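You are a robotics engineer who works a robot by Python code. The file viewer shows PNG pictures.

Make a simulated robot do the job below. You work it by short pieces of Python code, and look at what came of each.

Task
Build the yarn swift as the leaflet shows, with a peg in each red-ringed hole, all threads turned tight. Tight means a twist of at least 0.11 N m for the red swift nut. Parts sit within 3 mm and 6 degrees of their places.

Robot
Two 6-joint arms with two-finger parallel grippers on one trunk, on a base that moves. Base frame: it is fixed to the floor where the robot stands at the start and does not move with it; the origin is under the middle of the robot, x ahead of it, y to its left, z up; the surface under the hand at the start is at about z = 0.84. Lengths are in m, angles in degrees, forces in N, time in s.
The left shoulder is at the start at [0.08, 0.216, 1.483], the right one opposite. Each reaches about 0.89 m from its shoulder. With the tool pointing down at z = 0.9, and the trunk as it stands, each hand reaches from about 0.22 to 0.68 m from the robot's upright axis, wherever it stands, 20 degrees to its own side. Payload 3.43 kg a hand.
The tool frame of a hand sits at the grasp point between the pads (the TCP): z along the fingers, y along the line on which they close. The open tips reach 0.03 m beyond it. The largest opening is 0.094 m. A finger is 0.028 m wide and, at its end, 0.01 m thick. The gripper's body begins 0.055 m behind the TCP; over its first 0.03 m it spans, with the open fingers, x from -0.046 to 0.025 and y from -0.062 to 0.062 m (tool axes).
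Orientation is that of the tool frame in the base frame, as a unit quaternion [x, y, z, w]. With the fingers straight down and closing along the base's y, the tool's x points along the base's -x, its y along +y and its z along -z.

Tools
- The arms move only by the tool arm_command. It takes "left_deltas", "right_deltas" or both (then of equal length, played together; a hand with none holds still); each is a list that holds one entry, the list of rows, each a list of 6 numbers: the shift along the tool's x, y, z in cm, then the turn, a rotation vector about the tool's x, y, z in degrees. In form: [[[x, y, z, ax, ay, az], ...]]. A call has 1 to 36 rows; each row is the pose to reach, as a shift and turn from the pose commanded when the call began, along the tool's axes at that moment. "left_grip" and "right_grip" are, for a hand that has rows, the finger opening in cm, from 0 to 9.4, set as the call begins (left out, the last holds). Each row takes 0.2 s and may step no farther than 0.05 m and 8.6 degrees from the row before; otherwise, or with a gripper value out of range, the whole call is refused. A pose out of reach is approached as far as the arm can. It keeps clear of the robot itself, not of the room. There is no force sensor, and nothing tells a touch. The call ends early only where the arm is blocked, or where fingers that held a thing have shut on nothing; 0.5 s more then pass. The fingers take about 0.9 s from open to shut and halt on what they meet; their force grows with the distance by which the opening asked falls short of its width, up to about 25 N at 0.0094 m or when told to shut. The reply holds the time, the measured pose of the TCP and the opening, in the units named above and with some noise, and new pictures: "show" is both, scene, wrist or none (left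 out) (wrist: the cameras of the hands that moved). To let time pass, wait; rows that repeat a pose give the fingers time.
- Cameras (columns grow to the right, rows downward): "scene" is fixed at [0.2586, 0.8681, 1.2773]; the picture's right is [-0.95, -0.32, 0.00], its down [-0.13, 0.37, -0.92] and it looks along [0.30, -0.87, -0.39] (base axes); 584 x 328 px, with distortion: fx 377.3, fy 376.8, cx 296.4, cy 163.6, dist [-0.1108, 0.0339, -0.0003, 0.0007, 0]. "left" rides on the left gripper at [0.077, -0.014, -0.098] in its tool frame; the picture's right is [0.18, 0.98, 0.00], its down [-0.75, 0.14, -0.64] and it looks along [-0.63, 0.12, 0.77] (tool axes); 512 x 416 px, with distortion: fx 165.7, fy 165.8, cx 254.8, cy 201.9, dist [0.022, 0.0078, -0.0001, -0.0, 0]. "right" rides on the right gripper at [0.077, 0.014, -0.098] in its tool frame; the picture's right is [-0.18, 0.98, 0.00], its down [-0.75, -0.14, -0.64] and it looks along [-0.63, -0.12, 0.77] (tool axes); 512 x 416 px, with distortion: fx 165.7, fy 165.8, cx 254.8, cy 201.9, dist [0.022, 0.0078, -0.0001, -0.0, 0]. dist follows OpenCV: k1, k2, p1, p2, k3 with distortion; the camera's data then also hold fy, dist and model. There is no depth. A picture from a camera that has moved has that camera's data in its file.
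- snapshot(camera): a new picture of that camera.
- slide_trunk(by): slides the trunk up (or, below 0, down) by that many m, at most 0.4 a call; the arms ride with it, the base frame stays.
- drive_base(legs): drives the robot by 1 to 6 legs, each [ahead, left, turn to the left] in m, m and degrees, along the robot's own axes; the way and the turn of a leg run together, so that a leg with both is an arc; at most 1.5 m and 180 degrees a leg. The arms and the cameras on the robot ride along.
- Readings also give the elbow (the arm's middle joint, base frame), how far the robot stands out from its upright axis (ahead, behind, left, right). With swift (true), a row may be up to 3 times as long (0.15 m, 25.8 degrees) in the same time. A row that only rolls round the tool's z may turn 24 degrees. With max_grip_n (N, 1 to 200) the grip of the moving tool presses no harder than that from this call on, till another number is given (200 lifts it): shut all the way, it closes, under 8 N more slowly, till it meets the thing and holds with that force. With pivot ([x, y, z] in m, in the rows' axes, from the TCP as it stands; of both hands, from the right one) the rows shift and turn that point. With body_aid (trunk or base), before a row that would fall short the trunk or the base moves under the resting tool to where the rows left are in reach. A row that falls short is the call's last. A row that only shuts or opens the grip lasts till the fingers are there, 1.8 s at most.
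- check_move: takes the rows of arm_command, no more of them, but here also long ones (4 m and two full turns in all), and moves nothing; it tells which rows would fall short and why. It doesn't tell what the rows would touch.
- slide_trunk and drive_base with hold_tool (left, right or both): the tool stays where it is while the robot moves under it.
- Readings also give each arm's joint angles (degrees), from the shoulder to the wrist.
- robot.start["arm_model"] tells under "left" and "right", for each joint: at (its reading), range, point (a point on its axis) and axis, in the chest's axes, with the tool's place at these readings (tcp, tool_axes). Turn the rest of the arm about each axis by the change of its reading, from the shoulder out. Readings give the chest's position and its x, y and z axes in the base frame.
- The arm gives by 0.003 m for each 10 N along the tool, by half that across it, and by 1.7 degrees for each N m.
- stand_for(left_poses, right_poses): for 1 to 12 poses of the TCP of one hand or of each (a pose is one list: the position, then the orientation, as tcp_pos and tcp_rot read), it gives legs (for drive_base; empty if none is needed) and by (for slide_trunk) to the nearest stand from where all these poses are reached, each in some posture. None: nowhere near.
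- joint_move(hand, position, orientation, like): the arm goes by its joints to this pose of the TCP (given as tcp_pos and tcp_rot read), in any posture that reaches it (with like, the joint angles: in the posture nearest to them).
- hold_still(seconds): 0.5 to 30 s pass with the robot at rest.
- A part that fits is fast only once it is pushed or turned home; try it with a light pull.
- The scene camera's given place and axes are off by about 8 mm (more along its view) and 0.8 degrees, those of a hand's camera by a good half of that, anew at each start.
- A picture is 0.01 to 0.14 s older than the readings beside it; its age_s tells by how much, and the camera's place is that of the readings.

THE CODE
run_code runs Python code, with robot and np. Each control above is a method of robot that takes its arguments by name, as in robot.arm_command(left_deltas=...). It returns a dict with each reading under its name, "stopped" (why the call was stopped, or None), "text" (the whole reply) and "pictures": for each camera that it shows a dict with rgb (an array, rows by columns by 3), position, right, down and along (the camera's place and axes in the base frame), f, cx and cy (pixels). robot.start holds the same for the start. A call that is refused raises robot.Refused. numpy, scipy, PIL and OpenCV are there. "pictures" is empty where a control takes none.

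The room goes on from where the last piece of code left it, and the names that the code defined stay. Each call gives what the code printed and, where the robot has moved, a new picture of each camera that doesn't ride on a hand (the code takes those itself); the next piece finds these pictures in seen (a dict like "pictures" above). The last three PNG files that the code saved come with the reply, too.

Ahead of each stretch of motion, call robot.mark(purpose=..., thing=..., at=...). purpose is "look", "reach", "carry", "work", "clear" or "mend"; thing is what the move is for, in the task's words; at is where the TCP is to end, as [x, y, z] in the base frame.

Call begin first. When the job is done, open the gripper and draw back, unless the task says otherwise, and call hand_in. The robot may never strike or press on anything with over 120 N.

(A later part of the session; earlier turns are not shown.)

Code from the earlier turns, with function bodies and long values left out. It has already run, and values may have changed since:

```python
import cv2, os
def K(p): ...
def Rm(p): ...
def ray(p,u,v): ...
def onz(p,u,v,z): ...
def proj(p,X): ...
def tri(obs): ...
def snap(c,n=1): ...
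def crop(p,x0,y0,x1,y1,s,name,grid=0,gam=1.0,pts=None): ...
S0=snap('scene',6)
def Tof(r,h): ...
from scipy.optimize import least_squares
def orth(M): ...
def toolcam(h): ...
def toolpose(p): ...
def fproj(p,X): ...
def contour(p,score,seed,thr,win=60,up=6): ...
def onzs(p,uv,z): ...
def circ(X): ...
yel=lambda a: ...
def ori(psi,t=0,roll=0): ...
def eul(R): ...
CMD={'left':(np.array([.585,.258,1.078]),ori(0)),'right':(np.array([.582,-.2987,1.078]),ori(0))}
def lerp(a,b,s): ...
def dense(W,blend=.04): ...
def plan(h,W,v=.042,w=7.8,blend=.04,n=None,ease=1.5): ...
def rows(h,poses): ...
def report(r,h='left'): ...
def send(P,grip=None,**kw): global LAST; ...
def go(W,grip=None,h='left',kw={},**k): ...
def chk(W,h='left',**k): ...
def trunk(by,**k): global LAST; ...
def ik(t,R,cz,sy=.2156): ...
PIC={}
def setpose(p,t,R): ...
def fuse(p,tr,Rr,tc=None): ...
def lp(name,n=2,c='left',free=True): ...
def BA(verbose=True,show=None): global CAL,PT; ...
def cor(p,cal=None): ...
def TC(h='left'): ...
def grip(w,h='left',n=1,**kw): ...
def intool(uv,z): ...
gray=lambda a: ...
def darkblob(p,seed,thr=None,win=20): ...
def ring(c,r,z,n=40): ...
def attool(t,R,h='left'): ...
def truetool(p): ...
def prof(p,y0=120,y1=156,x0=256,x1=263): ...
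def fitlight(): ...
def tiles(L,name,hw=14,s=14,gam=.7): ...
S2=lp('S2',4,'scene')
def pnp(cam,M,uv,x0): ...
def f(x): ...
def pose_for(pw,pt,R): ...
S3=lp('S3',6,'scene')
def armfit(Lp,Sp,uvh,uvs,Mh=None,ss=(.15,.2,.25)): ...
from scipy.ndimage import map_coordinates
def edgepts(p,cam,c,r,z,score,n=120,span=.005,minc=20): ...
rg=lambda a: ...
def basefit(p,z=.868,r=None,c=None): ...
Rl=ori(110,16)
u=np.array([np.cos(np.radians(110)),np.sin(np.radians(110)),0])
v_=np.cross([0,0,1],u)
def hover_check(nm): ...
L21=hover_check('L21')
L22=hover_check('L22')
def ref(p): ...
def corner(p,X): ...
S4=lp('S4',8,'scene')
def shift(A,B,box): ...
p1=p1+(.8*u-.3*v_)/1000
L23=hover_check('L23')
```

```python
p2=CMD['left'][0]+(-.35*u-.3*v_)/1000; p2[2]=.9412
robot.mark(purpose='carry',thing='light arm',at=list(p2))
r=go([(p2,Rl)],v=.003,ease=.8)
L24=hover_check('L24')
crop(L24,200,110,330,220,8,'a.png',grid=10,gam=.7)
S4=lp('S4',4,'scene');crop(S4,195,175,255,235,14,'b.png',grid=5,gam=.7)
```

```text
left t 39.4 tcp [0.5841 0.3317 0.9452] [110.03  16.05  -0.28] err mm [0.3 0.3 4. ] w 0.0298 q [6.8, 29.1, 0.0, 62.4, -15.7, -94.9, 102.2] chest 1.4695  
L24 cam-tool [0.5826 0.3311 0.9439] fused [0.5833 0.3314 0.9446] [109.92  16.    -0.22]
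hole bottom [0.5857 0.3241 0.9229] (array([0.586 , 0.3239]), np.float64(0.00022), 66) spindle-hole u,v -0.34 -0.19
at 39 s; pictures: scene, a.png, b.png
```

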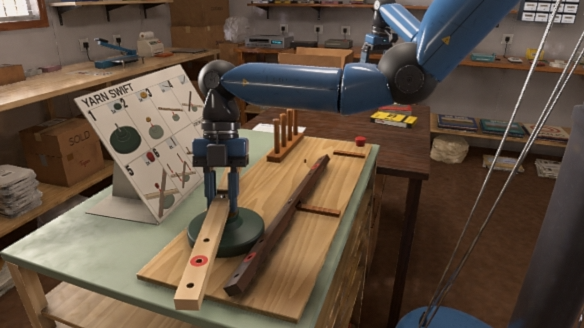

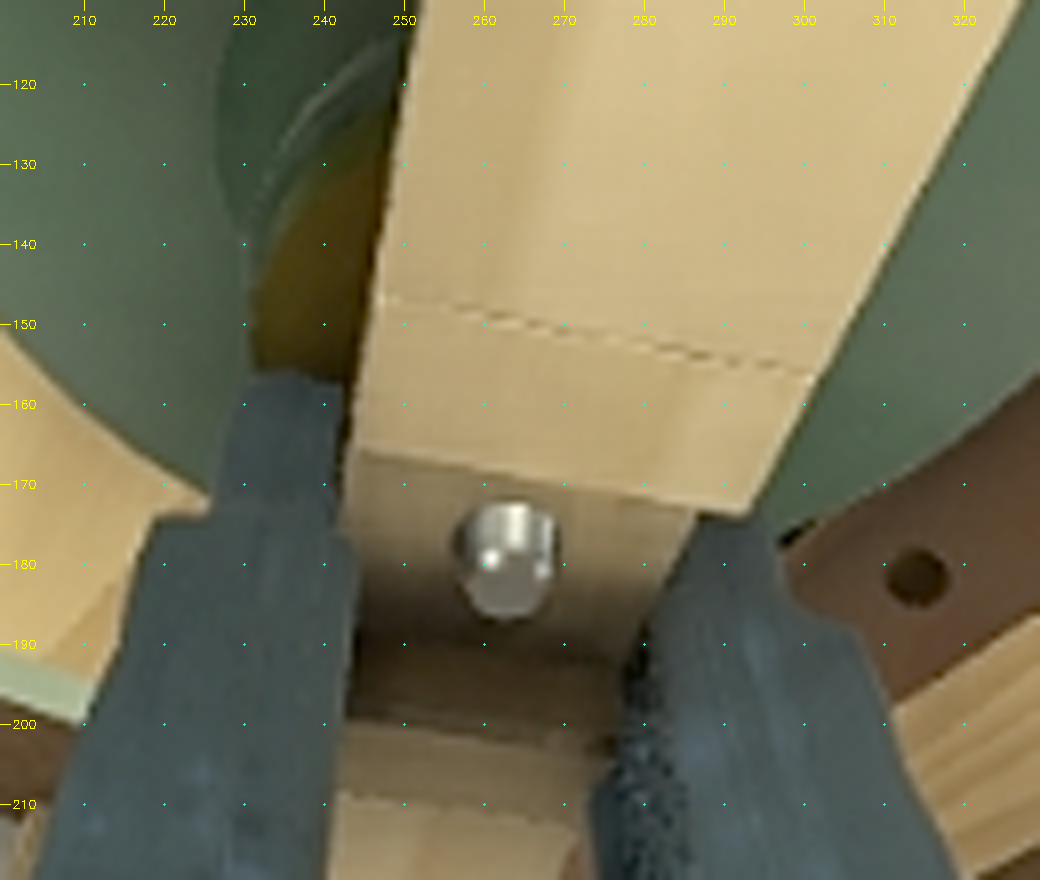

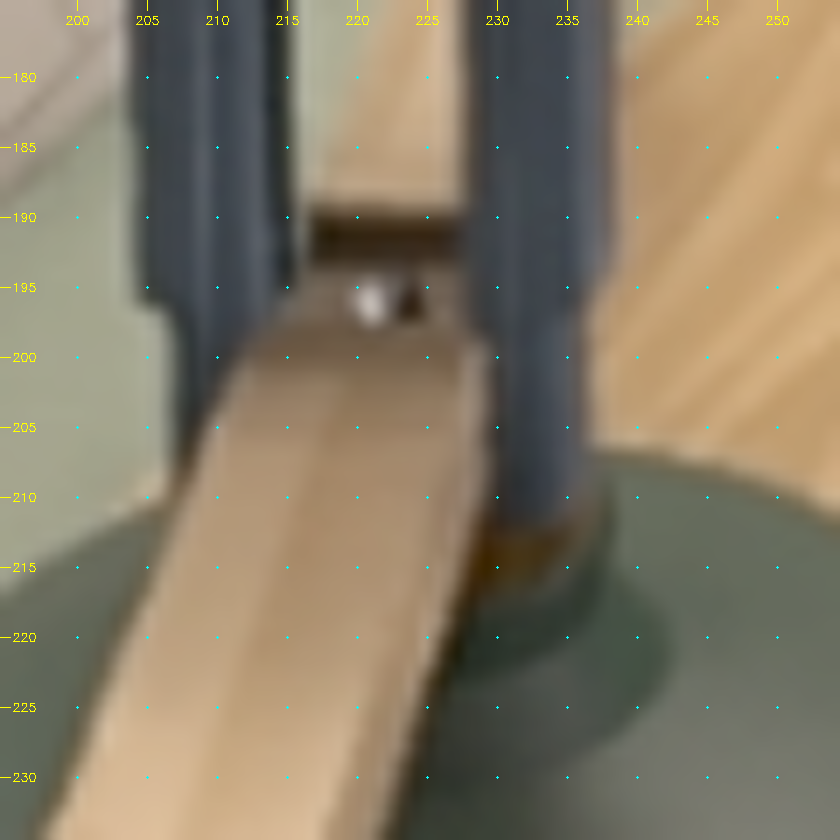

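```python
p3=CMD['left'][0].copy();p3[2]=.944
robot.mark(purpose='mend',thing='light arm',at=list(p3))
r=send({'left':[(p3,Rl)]*3},grip=.036)
L25=lp('L25')
crop(L25,200,100,330,220,8,'a.png',grid=10,gam=.7)
S4=lp('S4',4,'scene');crop(S4,180,165,280,245,10,'b.png',grid=10,gam=.7)
```

```text
left t 40.1 tcp [0.5826 0.33   0.9445] [109.84  16.08  -0.09] err mm [-1.2 -1.4  0.5] w 0.0359 q [6.8, 28.9, 0.0, 62.8, -15.7, -95.1, 102.2] chest 1.4689  
L25 cam-tool [0.5822 0.3306 0.944 ] fused [0.5828 0.3307 0.9442] [109.81  16.02  -0.06]
at 40 s; pictures: scene, a.png, b.png
```

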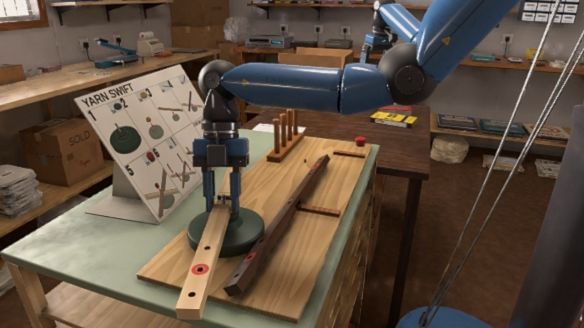

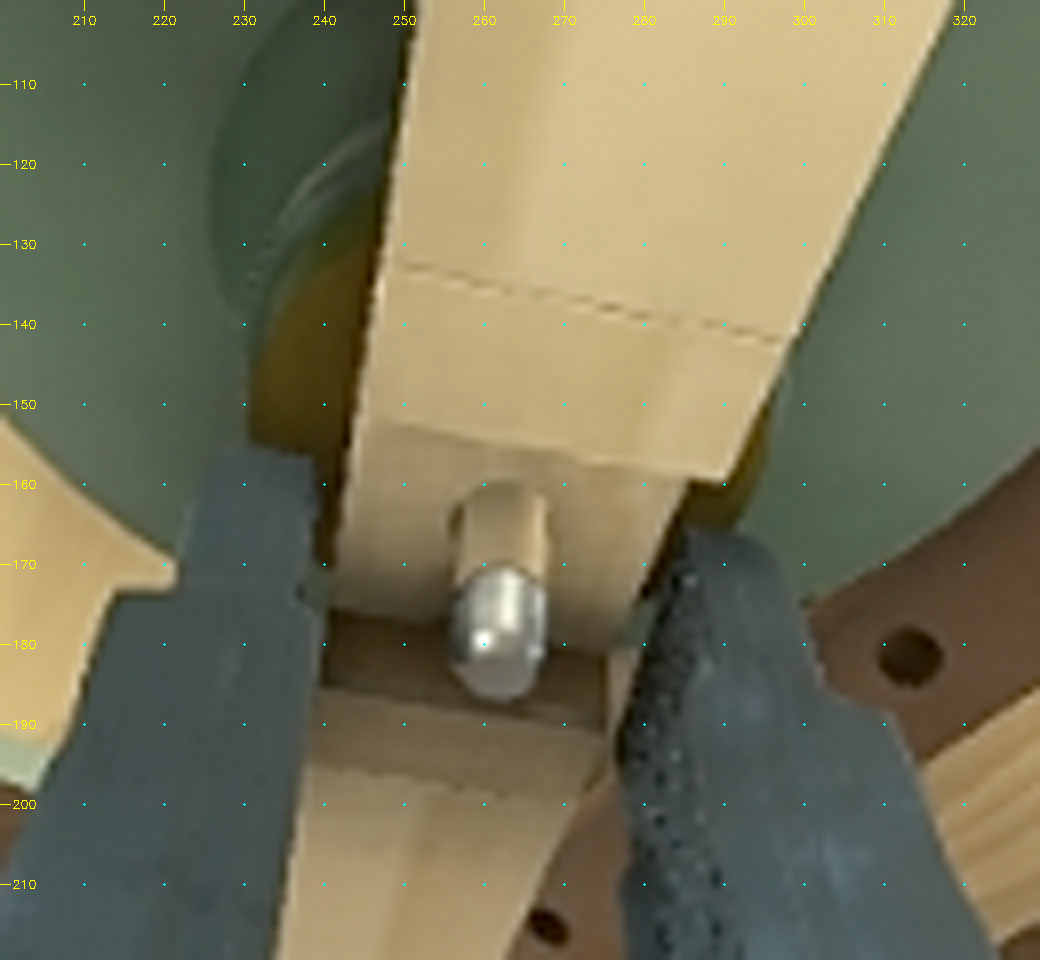

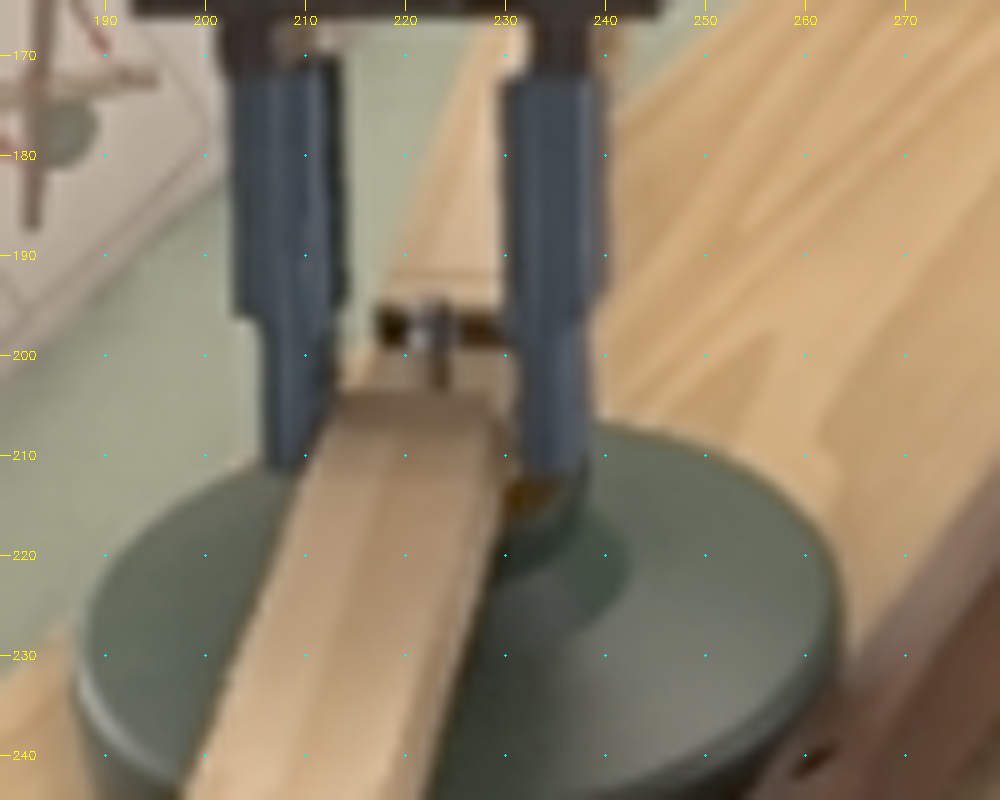

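```python
tc=TC()
for uv in[(135,226.7),(396,257),(90,286),(439,318)]:
    d_=ray(tc,*uv); print(tc['position']+d_*(.0255-tc['position'][0])/d_[0])
uvs=[darkblob(S4,q)[0] for q in((207,247.5),(200.5,269),(192.5,295))]
X=onzs(cor(S4),uvs,.924); print(X,np.degrees(np.arctan2(X[:,1]-.322,X[:,0]-.5876)),np.hypot(X[:,1]-.322,X[:,0]-.5876))
Rd=ori(90.7,0,35); print(Rd)
ud=np.array([-.0124,1,0]); Cd=np.array([.5017,.1986,.8724])-.035*ud
gd=Cd+Rd[:,2]*(.007-.03); print(gd)
for cz in(1.468,1.44,1.43):
    print(cz,[ (lambda k:(k['L'],k.get('q6')))(ik(p,R_,cz)) for p,R_ in[(gd,Rd),(gd-.035*Rd[:,2],Rd),(gd-.035*Rd[:,2]+[0,0,.03],Rd),(gd+[-.01,0,.03],ori(90,0,20)),((.495,.164,.975),ori(90)),((.53,.24,.985),ori(55)),((.555,.31,.985),ori(20)),((.431,-.254,.89),ori(-50))]])
```

```text
[ 0.0255 -0.0453 -0.0556]
[ 0.0255  0.0449 -0.0548]
[ 0.0255 -0.0451 -0.0729]
[ 0.0255  0.0436 -0.0734]
[[0.5388 0.4615 0.924 ]
 [0.5215 0.5096 0.924 ]
 [0.5043 0.557  0.924 ]] [109.2687 109.4128 109.5188] [0.1478 0.1989 0.2493]
[[ 0.0122 -0.8191 -0.5735]
 [-0.9999 -0.01   -0.007 ]
 [ 0.      0.5736 -0.8192]]
[0.5153 0.1638 0.8912]
1.468 [(np.float64(0.689), None), (np.float64(0.689), None), (np.float64(0.673), 111), (np.float64(0.611), 110), (np.float64(0.507), 108), (np.float64(0.529), 107), (np.float64(0.558), 105), (np.float64(0.695), None)]
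1.44 [(np.float64(0.673), 108), (np.float64(0.674), 111), (np.float64(0.659), 119), (np.float64(0.595), 115), (np.float64(0.492), 113), (np.float64(0.515), 112), (np.float64(0.545), 110), (np.float64(0.68), 73)]
1.43 [(np.float64(0.667), 111), (np.float64(0.669), 114), (np.float64(0.654), 121), (np.float64(0.59), 117), (np.float64(0.487), 114), (np.float64(0.51), 114), (np.float64(0.54), 111), (np.float64(0.675), 77)]
at 40 s; pictures: none, as the robot has not moved
```

```python
robot.mark(purpose='reach',thing='dark arm',at=list(gd))
hov=gd-.025*Rd[:,2]+[0,0,.025]
W=[(p3+[0,-.008,.04],ori(109,12)),((.545,.22,.975),ori(96,4,20)),(hov,Rd)]
chk(W,blend=.015)
r=go(W,v=.03,blend=.015)
if not r['stopped']:
    L26=lp('L26')
    trunk(-.025)
    L27=lp('L27'); crop(L27,0,0,512,260,3,'a.png',grid=20,gam=.7); crop(L27,190,110,320,240,8,'b.png',grid=10,gam=.6,pts=fproj(cor(L27),PT['dk_c']))
```

```text
every row is in reach
left t 42.6 tcp [0.53   0.1624 0.9368] [90.9   0.37 34.79] err mm [ 0.3 -1.5  0.1] w 0.0359 q [-5.1, 43.1, 0.0, 30.8, 3.4, -108.5, 96.2] chest 1.4689  
L26 cam-tool [0.5299 0.1641 0.9367] fused [0.5299 0.1635 0.9367] [90.92  0.26 34.78]
left t 43.6 tcp [0.5304 0.1639 0.913 ] [90.98  0.13 34.56] err mm [ 0.7 -0.   1.3] w 0.0359 q [-5.1, 42.7, 0.0, 31.7, 3.5, -108.9, 96.3] chest 1.4432  
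right t 43.6 tcp [ 0.4499 -0.5698  1.0385] [-40.11   8.16   0.05] err mm [-0.1  0.2  0.5] w 0.094 q [44.0, 24.5, 0.0, 92.7, 0.6, -109.2, -3.7] chest 1.4432  
L27 cam-tool [0.5285 0.1648 0.9117] fused [0.5295 0.1642 0.9121] [91.03  0.1  34.56]
at 44 s; pictures: scene, a.png, b.png
```

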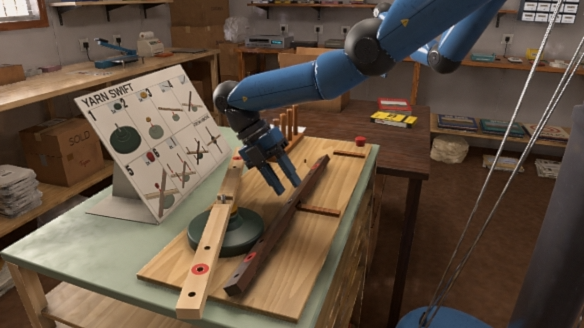

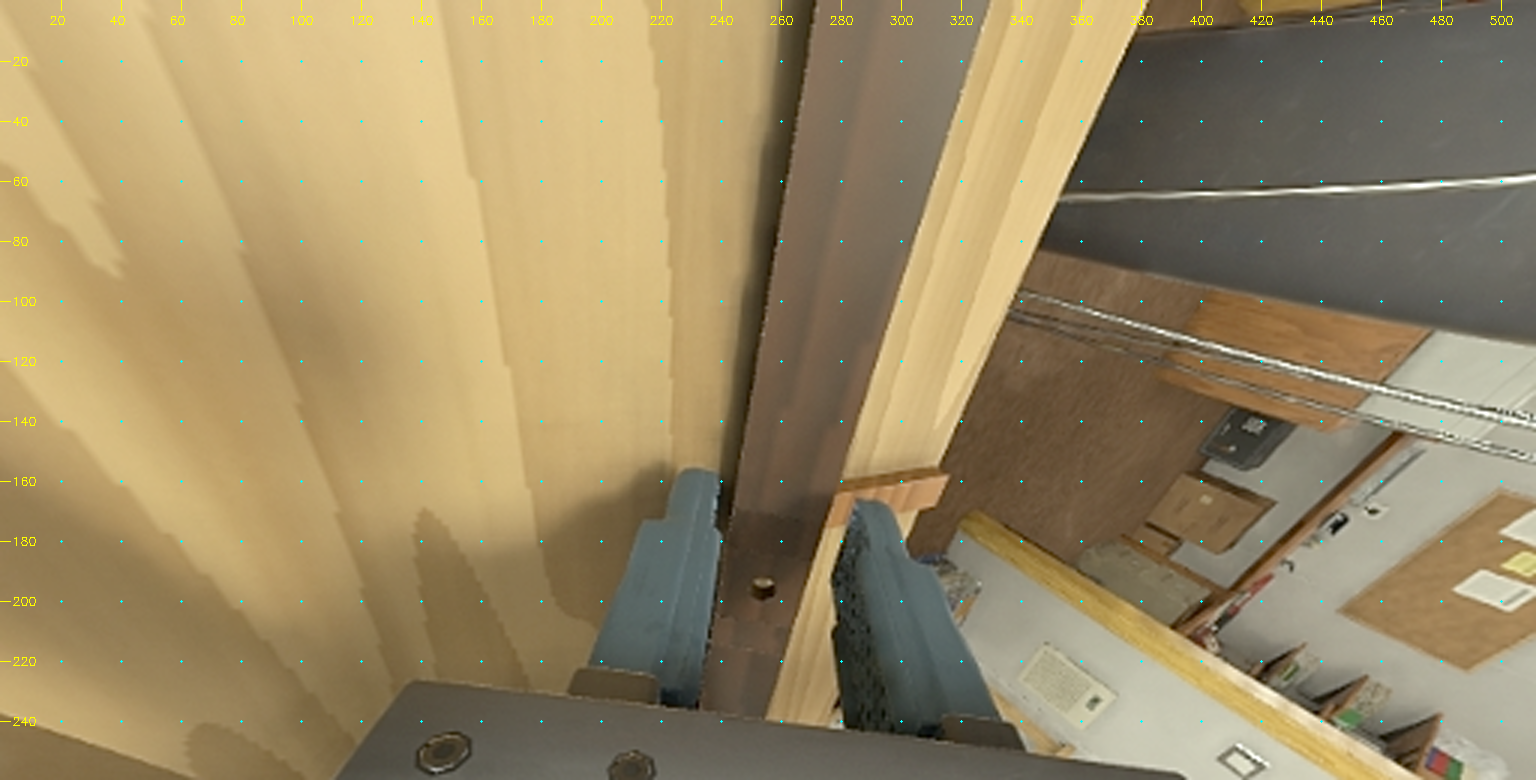

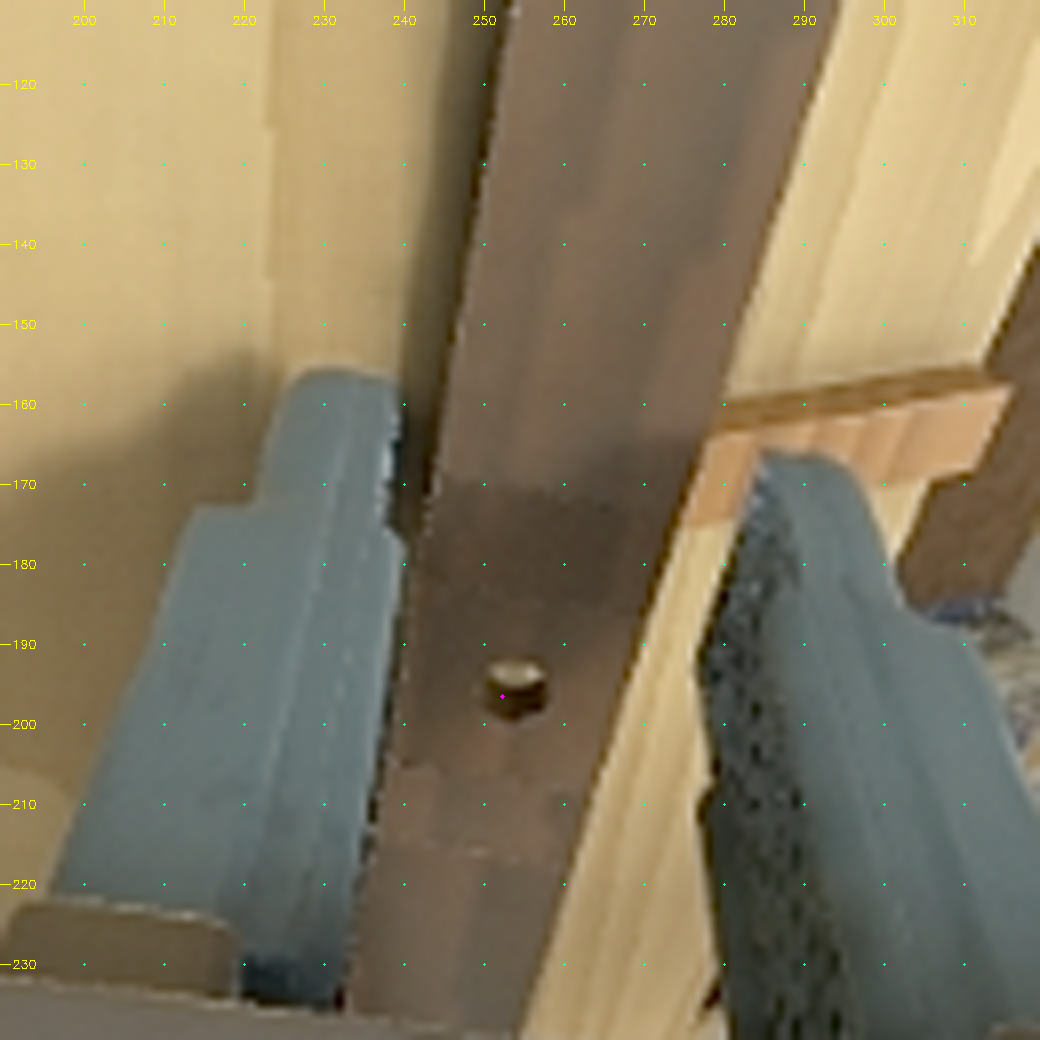

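```python
def edge_line(p,cam,A,B,nrm,n=30,span=.003,score=gray,sign=0,minc=12,vmax=226):
    img=score(p['rgb'].astype(float));out=[]
    for s in np.linspace(0,1,n):
        X=np.array(A)+(np.array(B)-np.array(A))*s+np.linspace(-span,span,61)[:,None]*np.array(nrm);uv=fproj(cam,X)
        if uv.min()<1 or uv[:,0].max()>p['rgb'].shape[1]-2 or uv[:,1].max()>vmax: continue
        v=map_coordinates(img,[uv[:,1],uv[:,0]],order=3,prefilter=False);g=np.gradient(v);g=np.abs(g) if sign==0 else g*sign
        k=g.argmax()
        if k<4 or k>56 or np.ptp(v)<minc: continue
        out.append(uv[k])
    return np.array(out).reshape(-1,2)
def barfit(p,y0,z0,xr=(-.06,.08),xl=(.02,.08),w=.030,sign=0,score=gray):
    tc=TC();E=[edge_line(p,tc,(xx[0],y0+sg*.015,z0),(xx[1],y0+sg*.015,z0),(0,sg,0),sign=sign,score=score) for sg,xx in((-1,xl),(1,xr))]
    def f(x):
        res=[]
        for sg,e in zip((-1,1),E):
            for uv in e:
                d=ray(tc,*uv);o=tc['position'];s=(x[2]+x[3]*o[0]-o[2])/(d[2]-x[3]*d[0]);X=o+s*d;res.append(X[1]-(x[0]+x[1]*X[0]+sg*w/2))
        return np.array(res)*1000
    s=least_squares(f,[y0,0,z0,0],loss='soft_l1',f_scale=.2);print('n',[len(e) for e in E],'y0,yaw,z0,pitch',(s.x[0]*1000).round(2),np.degrees(s.x[1]).round(2),(s.x[2]*1000).round(2),np.degrees(s.x[3]).round(2),'sd',s.fun.std().round(2))
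    print('  at z0:',[np.polyfit(intool(e,z0)[:,0],intool(e,z0)[:,1],1)*[57.3,1000] for e in E]); return s.x,E
x,E=barfit(L27,0,.048); x,E2=barfit(L26,.0143,.0685)
print(intool((254,195.5),.048))
crop(L27,220,0,340,230,5,'a.png',grid=10,gam=.6,pts=np.vstack(E))
```

```text
n [30, 29] y0,yaw,z0,pitch 1.76 0.48 48.41 -0.53 sd 0.12
  at z0: [array([  0.483 , -13.2482]), array([ 0.6178, 16.6534])]
n [1, 22] y0,yaw,z0,pitch -48.88 80.81 -162.5 300.68 sd 0.63
code44:21: RankWarning: Polyfit may be poorly conditioned
  print('  at z0:',[np.polyfit(intool(e,z0)[:,0],intool(e,z0)[:,1],1)*[57.3,1000] for e in E]); return s.x,E
  at z0: [array([-0.8309, -0.65  ]), array([-1.1304, 29.3443])]
[[-0.0336  0.0017  0.048 ]]
at 44 s; pictures: a.png
```

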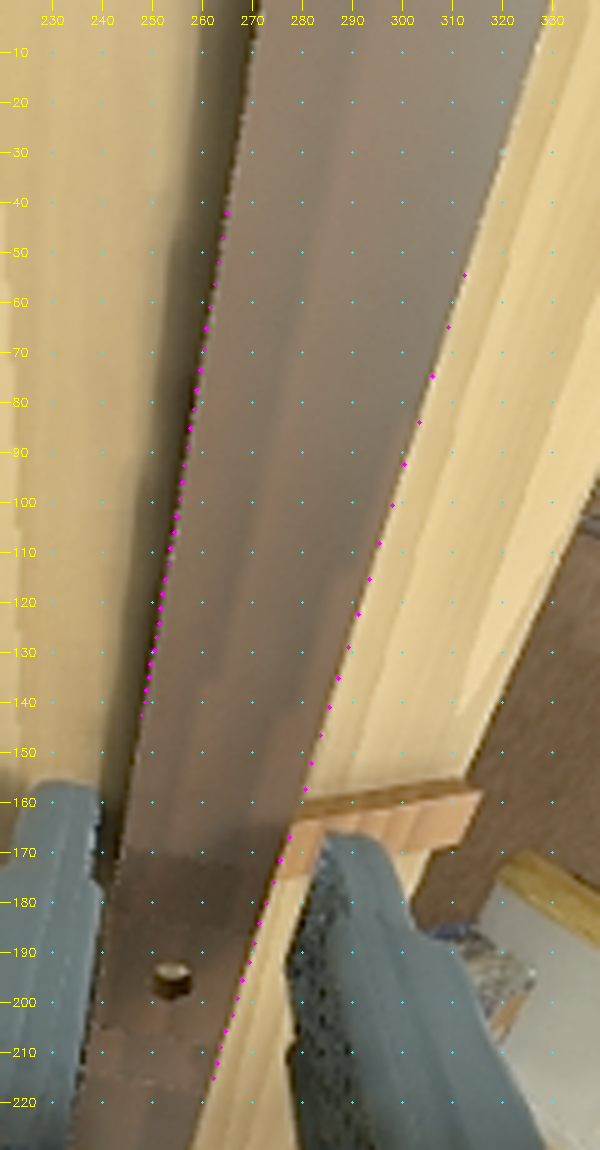

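```python
gd=CMD['left'][0]+Rd@np.array([.002,.0023,.026]); Rd=ori(90.4,0,35)
robot.mark(purpose='reach',thing='dark arm',at=list(gd))
r=go([(gd,Rd)],v=.012,ease=1)
L28=lp('L28',free=False); x,E=barfit(L28,0,.0225)
if abs(x[0])<.002 and x[2]<.025:
    r=grip(0)
    L29=lp('L29',free=False); x,E=barfit(L29,0,.0225)
    crop(L29,190,110,320,240,7,'a.png',grid=10,gam=.6)
S5=lp('S5',3,'scene');crop(S5,250,160,330,230,12,'b.png',grid=10,gam=.7)
```

```text
left t 44.7 tcp [0.515  0.1609 0.8921] [90.49  0.07 35.  ] err mm [ 2.1 -0.8  0.4] w 0.0357 q [-5.6, 40.6, 0.0, 31.6, 3.5, -107.1, 96.1] chest 1.4433  
L28 cam-tool [0.5145 0.1612 0.8915] fused [0.5147 0.161  0.8918] [90.51 -0.   34.96]
n [30, 27] y0,yaw,z0,pitch 0.52 0.01 23.6 -0.37 sd 0.41
  at z0: [array([ -0.0136, -14.4682]), array([-0.0391, 15.4451])]
left t 45.4 tcp [0.5136 0.1595 0.8925] [90.54  0.17 35.05] err mm [ 0.7 -2.2  0.8] w 0.0296 q [-5.6, 40.5, 0.0, 31.8, 3.5, -107.2, 96.1] chest 1.4432  
L29 cam-tool [0.5134 0.1608 0.892 ] fused [0.5135 0.1601 0.8923] [90.49  0.1  35.  ]
n [30, 23] y0,yaw,z0,pitch -0.02 -0.01 23.4 -0.6 sd 0.44
  at z0: [array([ -0.0142, -15.0243]), array([ 0.0442, 14.9654])]
at 45 s; pictures: scene, a.png, b.png
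```

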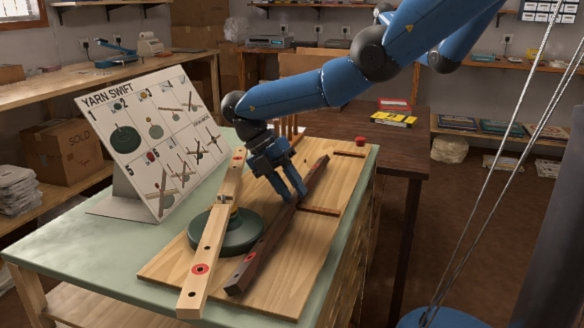

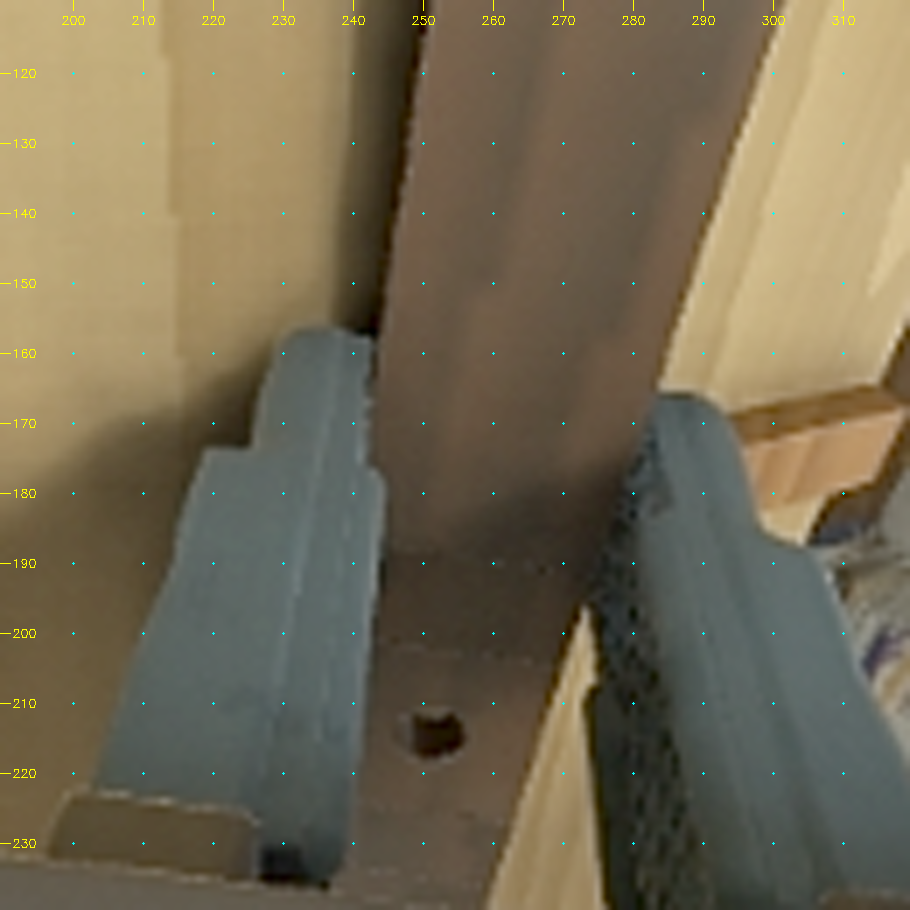

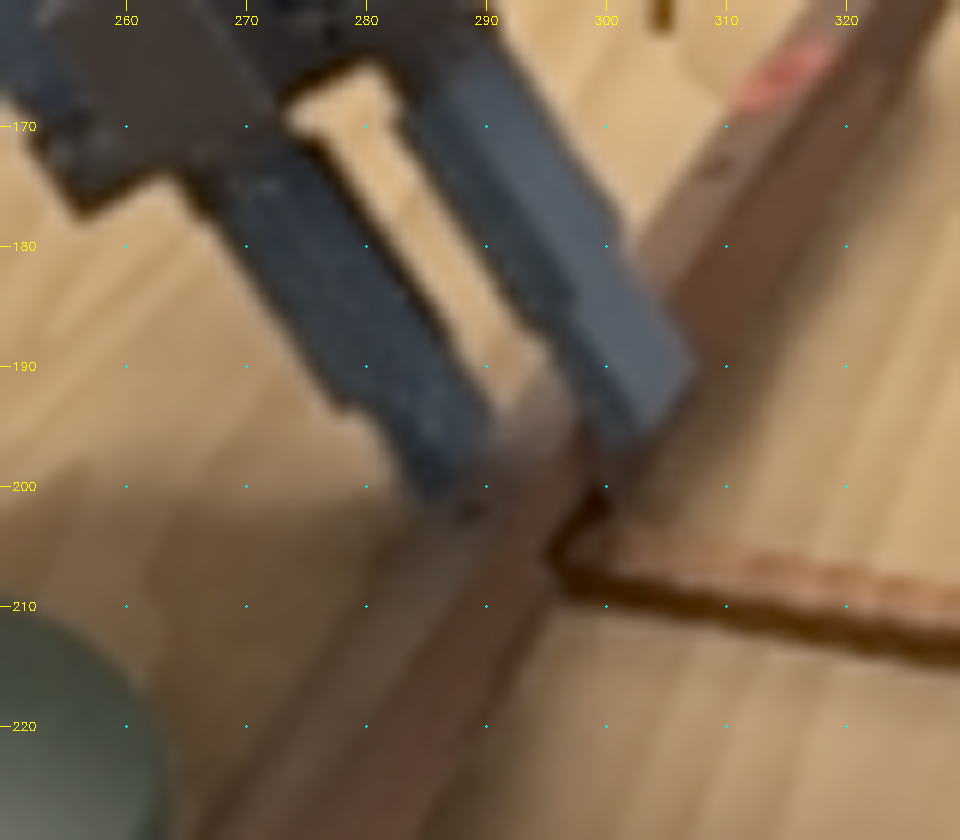

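```python
ax=np.array([0,0,.031]); a0=gd+Rd@ax; print(a0)
W=[pose_for(a0+[-.001,0,.014],ax,ori(90.4,0,31)),pose_for(a0+[-.008,-.005,.04],ax,ori(91.5,0,14)),pose_for(a0+[-.005,0,.084],ax,ori(91.5,0,0))]
robot.mark(purpose='carry',thing='dark arm',at=[.553,.31,.947])
chk(W,v=.02,w=6,blend=.01)
r=go(W,v=.02,w=6,blend=.01)
L30=lp('L30'); x,E=barfit(L30,0,.0225)
crop(L30,190,110,320,240,7,'a.png',grid=10,gam=.6)
```

```text
[0.4951 0.1616 0.8663]
every row is in reach
left t 47.5 tcp [0.4903 0.1614 0.9828] [91.46 -0.08  0.08] err mm [ 0.2 -0.2  1.5] w 0.0296 q [-7.5, 11.4, 0.0, 101.9, 0.1, -113.3, 99.0] chest 1.4446  
L30 cam-tool [0.4909 0.16   0.9811] fused [0.4905 0.161  0.9818] [91.41 -0.18  0.08]
n [30, 24] y0,yaw,z0,pitch 0.07 0.03 23.48 -0.52 sd 0.48
  at z0: [array([  0.016 , -14.9206]), array([-0.0569, 15.0914])]
at 47 s; pictures: scene, a.png
```

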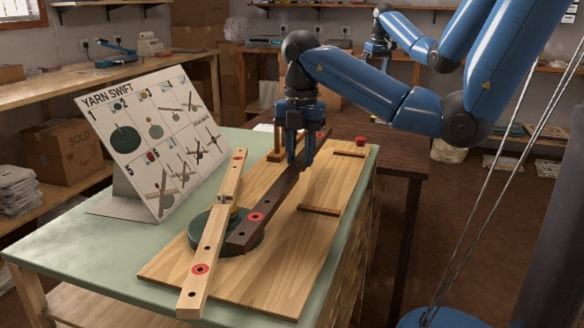

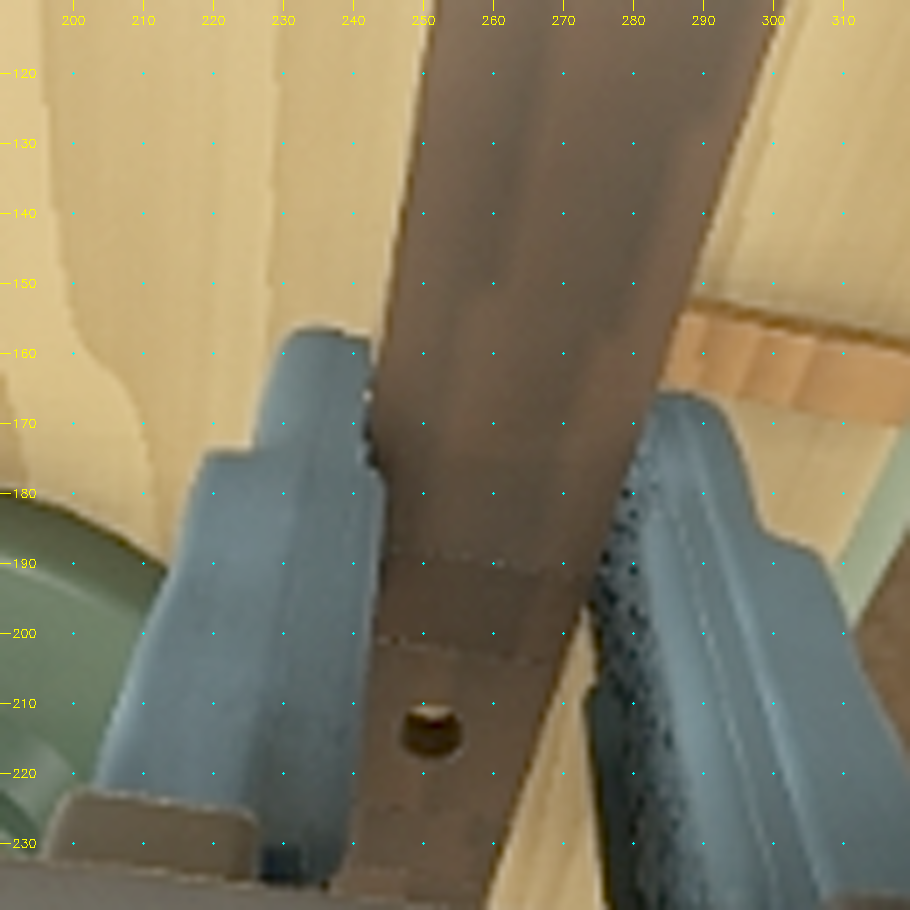

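```python
red=lambda a:(a[...,0]-a[...,1])/(a[...,0]+20)
def redring(p,seed,thr=.4,win=30):
    u0,v0=int(seed[0]),int(seed[1]);a=red(p['rgb'][max(0,v0-6):v0+7,u0-8:u0+9].astype(np.float32));j,i=np.unravel_index(a.argmax(),a.shape)
    c=contour(p,red,(u0-8+i,max(0,v0-6)+j),thr,win)[0];e=cv2.fitEllipse(c.astype(np.float32));return np.array(e[0]),e[1],c
S6=lp('S6',5,'scene');t,R=truetool(L30)
hd=intool((251.2,214),.0238)[0];print(hd)
ss=np.array([.15,.2,.25,-.2]);uv=fproj(cor(S6),np.array([t+R@(hd+[-s,0,0]) for s in ss]));print(uv)
crop(S6,215,115,345,260,7,'a.png',grid=10,gam=.7,pts=uv)
```

```text
[-0.0376  0.      0.0238]
[[266.8345 200.1807]
 [255.0773 214.8883]
 [241.5606 231.7987]
 [319.1755 134.7209]]
at 47 s; pictures: a.png
```

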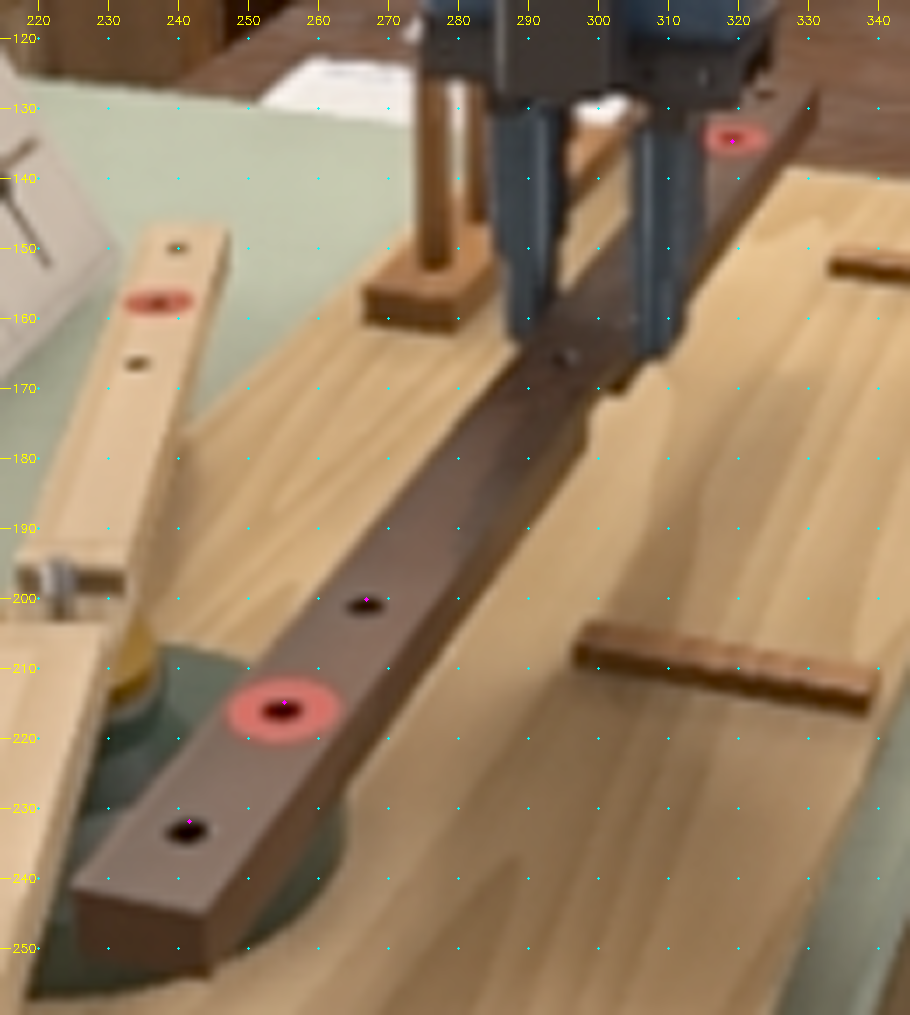

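```python
SP=np.array([.5874,.3222]); Rk=ori(19.4,.3)
tk,_=pose_for(np.r_[SP,.9555],hd,Rk);print(tk)
W=[((.525,.25,.99),ori(52)),(tk+[0,-.005,.008],ori(22,.3)),(tk,Rk)]
chk(W,v=.03,w=6,blend=.03)
r=go(W,v=.03,w=6,blend=.03)
L31=lp('L31');t,R=truetool(L31);print(t+R@hd,basefit(L31),basefit(L31,r=.0745))
crop(L31,0,0,512,260,3,'a.png',grid=20,gam=.7,pts=fproj(cor(L31),ring(SP,.0745,.868,60)))
S7=lp('S7',6,'scene');crop(S7,190,160,270,230,13,'b.png',grid=10,gam=.7,pts=fproj(cor(S7),np.array([np.r_[SP,z] for z in(.9555,.9355)])))
```

```text
[0.5518 0.3097 0.9791]
every row is in reach
left t 50.7 tcp [0.5521 0.3091 0.9788] [19.34  0.58  0.02] err mm [ 0.3 -0.6 -0.3] w 0.0296 q [11.2, 21.3, 0.0, 87.1, -0.2, -107.8, 8.3] chest 1.4446  
L31 cam-tool [0.5522 0.3102 0.9805] fused [0.552  0.3096 0.9795] [19.37  0.53  0.05]
[0.5877 0.3222 0.956 ] ((array([0.5863, 0.3218, 0.0744]), np.float64(0.0003796965710354079)), 47) (array([0.5865, 0.3218]), np.float64(0.00038), 47)
at 51 s; pictures: scene, a.png, b.png
```

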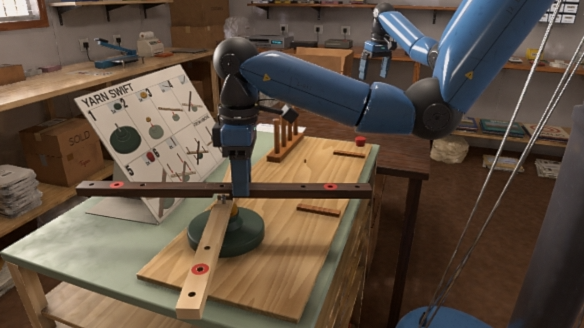

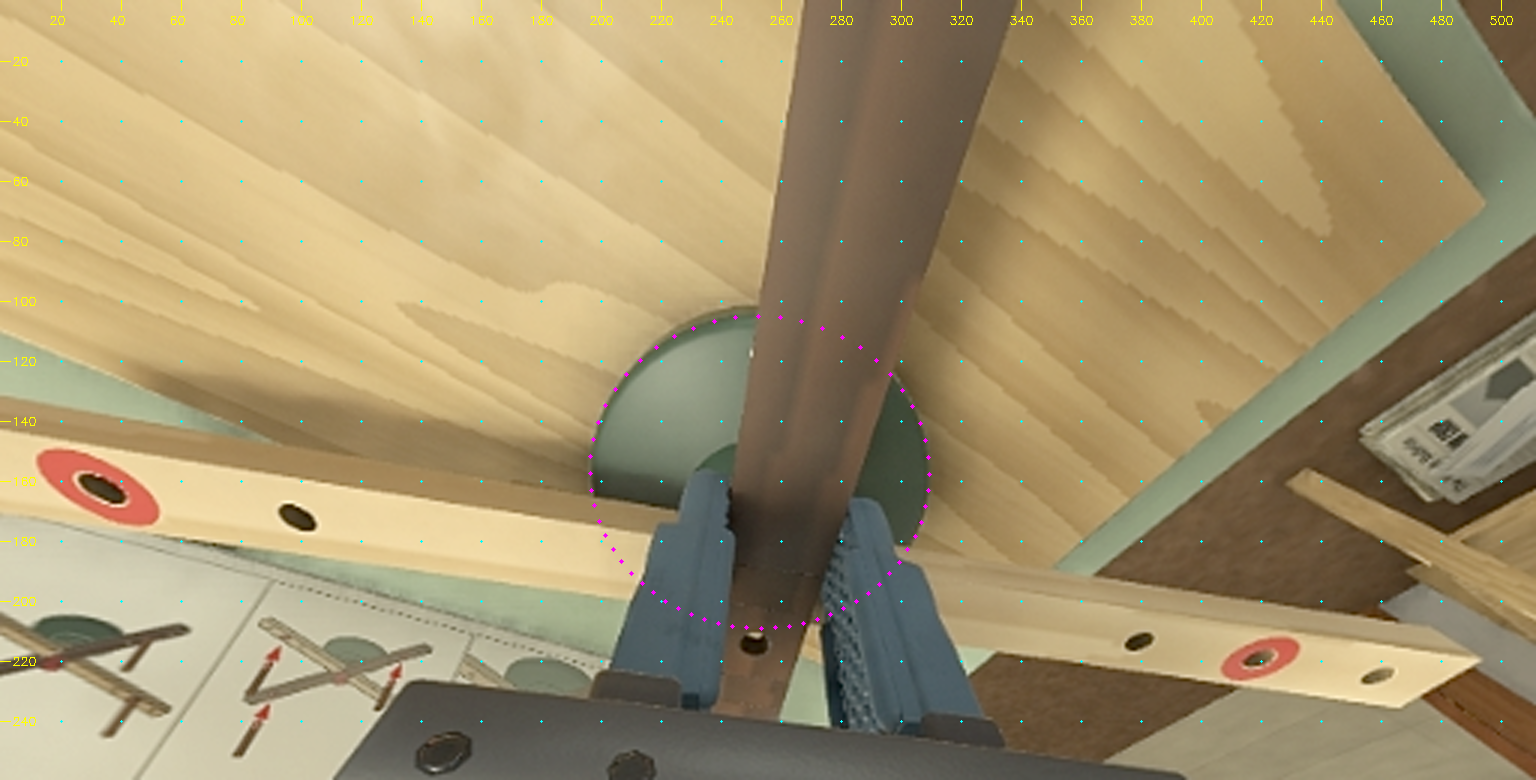

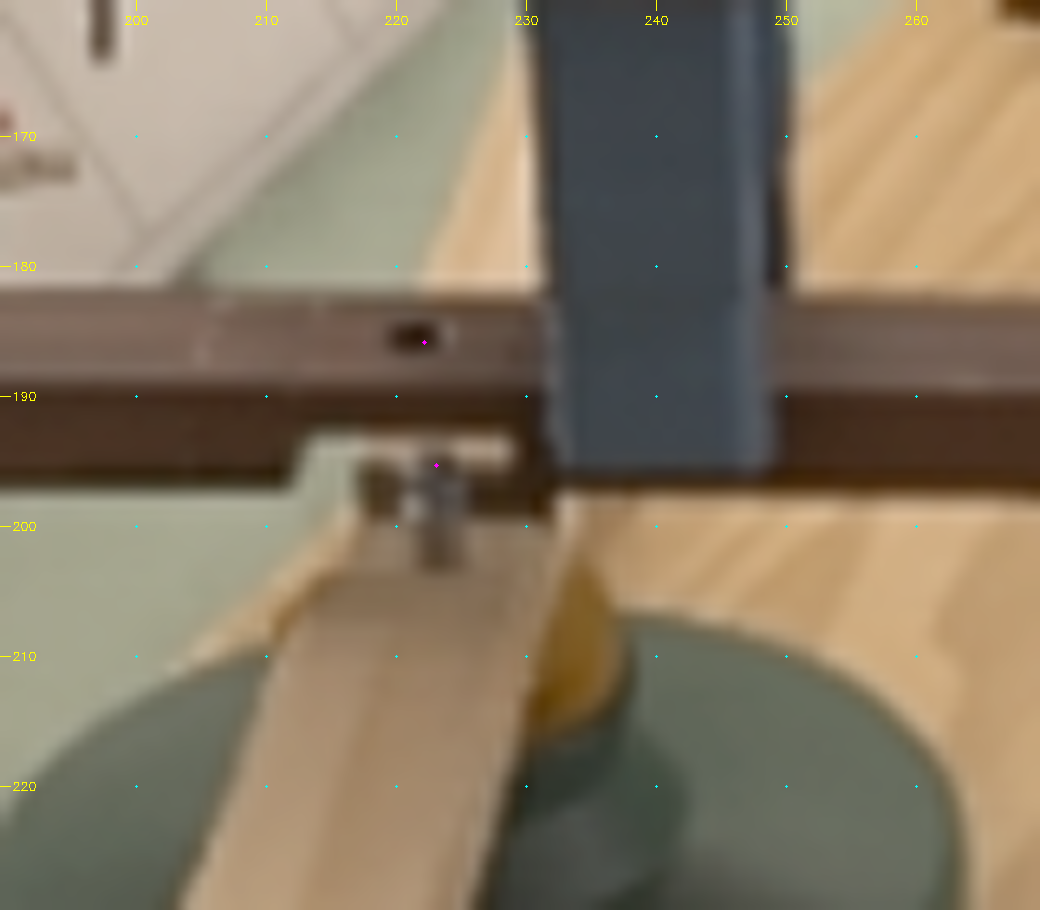

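```python
def dirv(h,p=0): h,p=np.radians([h,p]); return np.array([np.cos(h)*np.cos(p),np.sin(h)*np.cos(p),np.sin(p)])
def centroid(p,X,isred):
    # weighted centroid on the plane z=X[2]
    c=cor(p);X=np.array(X,float);img=p['rgb'].astype(float)
    for it in range(4):
        R_=.0142 if isred else .008;g=np.linspace(-R_,R_,57);xx,yy=np.meshgrid(g,g);rr=np.hypot(xx,yy);m=rr<R_
        Q=np.c_[X[0]+xx[m],X[1]+yy[m],np.full(m.sum(),X[2])];uv=fproj(c,Q);rr=rr[m]
        a=np.stack([map_coordinates(img[...,k],[uv[:,1],uv[:,0]],order=1) for k in range(3)],-1)
        if isred:
            s=(a[:,0]-a[:,1]);hi=np.percentile(s[(rr>.006)&(rr<.01)],70);lo=np.percentile(s[rr>.013],30);w=np.clip(((s-lo)/(hi-lo)-.25)*2,0,1);w[rr<.0075]=1
        else:
            s=a[:,0];hi=np.median(s[rr>.0065]);lo=np.percentile(s,5);w=np.clip(((hi-s)/(hi-lo)-.2)*2,0,1)
        X=(Q*w[:,None]).sum(0)/w.sum()
    return fproj(c,X)[0]
def rowfit(p,C,h,ss,fixz=False,show=True):
    uv=np.array([centroid(p,np.array(C)+s*dirv(h),abs(abs(s)-.2)<.01) for s in ss]);ss=np.array(ss);c=cor(p)
    f=lambda x:np.r_[(fproj(c,x[:3]+ss[:,None]*dirv(x[3],x[4]))-uv).ravel(),(x[2]-C[2])*(1e4 if fixz else 0)]
    s=least_squares(f,np.r_[C,h,0],x_scale=[.001]*3+[.1,.1])
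    if show: print('  row',s.x,'res',s.fun[:-1].round(1))
    return s.x
def cross_check(Lp,Sp):
    t,R=truetool(Lp);H=t+R@hd
    a=rowfit(Lp,np.r_[SP,.924],109.4,[-.2,-.15,.15,.2,.25])
    o=a[:3]-H;print('hand: dark hole',H,'light-dark along,across,z',(o@dirv(19.4)*1000).round(2),(o@dirv(109.4)*1000).round(2),(o[2]*1000).round(2),'tool',eul(R))
    b=rowfit(Sp,np.r_[SP,.924],109.4,[-.25,-.2,.15,.2,.25][2:],True); d=rowfit(Sp,H,19.4,[-.25,-.2,-.15,.15,.2,.25],True)
    for nm,q in(('light',b[:3]),('spindle',onzs(cor(Sp),[(223.1,195.3)],.9355)[0])):
        o=q-d[:3];print('scene',nm,'-dark along,across',(o@dirv(19.4)*1000).round(2),(o@dirv(109.4)*1000).round(2))
print(rowfit(S6,np.r_[SP,.924],109.4,[-.25,-.2,-.15,.15,.2,.25]))
print(rowfit(S7,np.r_[SP,.956],19.4,[-.25,-.2,-.15,.15,.2,.25]))
cross_check(L31,S7)
tiles([(L30,(251,214),None),(L31,(251,214),None)],'b.png',s=22,gam=.6)
```

```text
row [  0.587    0.3243   0.9282 109.8147  -0.2299] res [ 0.  -0.1 -0.1  0.   0.1  0.   0.  -0.1  0.   0.1 -0.  -0. ]
[  0.587    0.3243   0.9282 109.8147  -0.2299]
  row [ 0.5875  0.3243  0.9575 19.5672  0.8764] res [ 0.1 -0.1 -0.1  0.2 -0.  -0.1  0.1  0.1 -0.1 -0.1 -0.   0. ]
[ 0.5875  0.3243  0.9575 19.5672  0.8764]
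  row [  0.587    0.3232   0.9269 109.6758  -0.0716] res [ 0.  -0.1 -0.   0.1  0.2  0.1 -0.5 -0.1  0.2 -0. ]
hand: dark hole [0.5877 0.3222 0.956 ] light-dark along,across,z -0.34 1.13 -29.1 tool [19.371   0.5326  0.0471]
  row [  0.592    0.3159   0.924  109.4517  -1.3486] res [-0. -0.  0.  0. -0. -0.]
  row [ 0.588   0.3217  0.956  20.4388  1.3188] res [-0.4 -0.1 -0.2  0.3  0.1 -0.   0.4  0.2  0.1 -0.  -0.1  0.1]
scene light -dark along,across 1.87 -6.83
scene spindle -dark along,across -0.45 0.54
at 51 s; pictures: b.png
```

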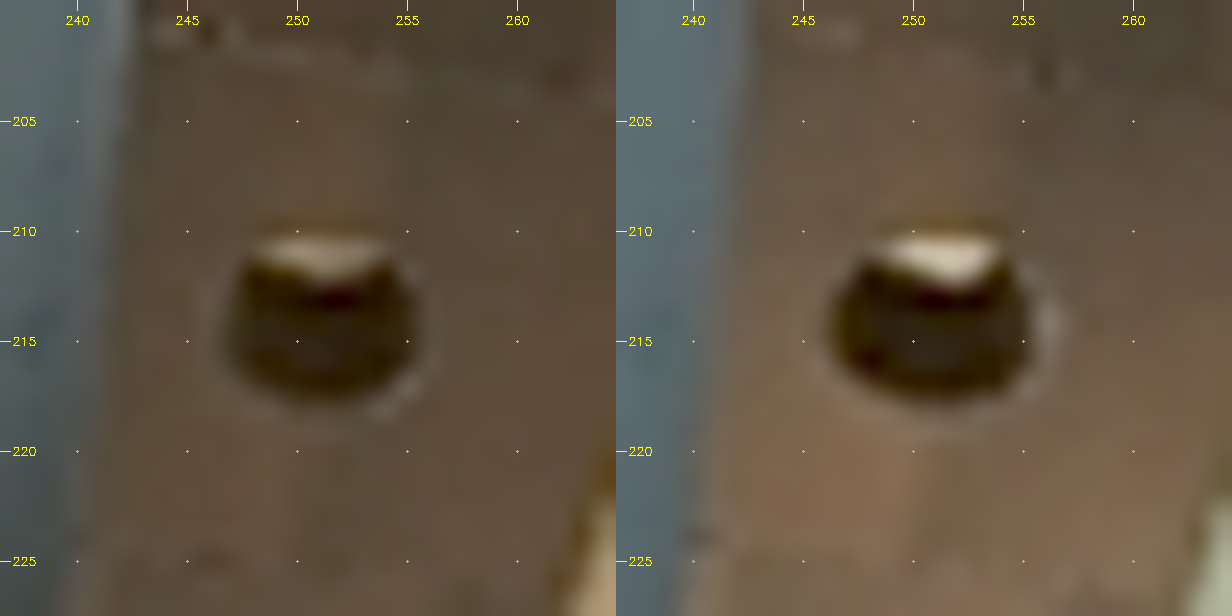

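```python
def zon(p,uv,xy):
    c=cor(p);d=ray(c,*uv);o=c['position'];s=((np.array(xy)-o[:2])@d[:2])/(d[:2]@d[:2]);return (o+s*d)[2]
b=basefit(L25,r=.0745);print(b,basefit(L25))
top=onzs(cor(L25),[(261.7,183.7)],.9366)[0];print(top)
for xy in(b[0],top[:2]):
    print('top',zon(L25,(261.7,183.7),xy),'floor',zon(L25,(261.6,163.8),xy))
    for nm,uv,s in(('near top edge',(266,155.3),-.0156),('far floor',(257,178.2),.0156),('far top',(256,187.7),.0156),('dash near',(272,137),-.0296),('dash far',(254,197),.0296)):
        c=cor(L25);d=ray(c,*uv);o=c['position'];k=((np.r_[xy,0]-o)@dirv(109.6)+s)/(d@dirv(109.6));print('  ',nm,(o+k*d)[2])
crop(L25,225,110,305,210,12,'a.png',grid=10,gam=.6,pts=fproj(cor(L25),np.r_[ring(b[0],.025,.908),ring(b[0],.025,.902),ring(b[0],.0045,.916,12),ring(b[0],.0032,.9366,12)]))
crop(S6,205,185,250,230,22,'b.png',grid=5,gam=.6,pts=fproj(cor(S6),np.r_[ring(SP,.025,.908),ring(SP,.025,.902),[np.r_[SP,z]+a*dirv(109.7)+b_*dirv(19.7) for z in(.908,.916,.924) for a in(-.0156,.0156) for b_ in(-.015,.015)]]))
```

```text
(array([0.5859, 0.3233]), np.float64(0.00016), 68) ((array([0.5859, 0.3233, 0.0747]), np.float64(0.0001529022858164519)), 68)
[0.5859 0.3234 0.9366]
top 0.9366919293327294 floor 0.9170842762253669
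   near top edge 0.9261298351310293
   far floor 0.9177946372024858
   far top 0.9279796523862591
   dash near 0.9269707022710207
   dash far 0.9269103347923009
top 0.9366 floor 0.9169675971981647
   near top edge 0.9259847799019756
   far floor 0.9176850447606556
   far top 0.927881965250314
   dash near 0.926790457785258
   dash far 0.9268235357868945
at 51 s; pictures: a.png, b.png
```

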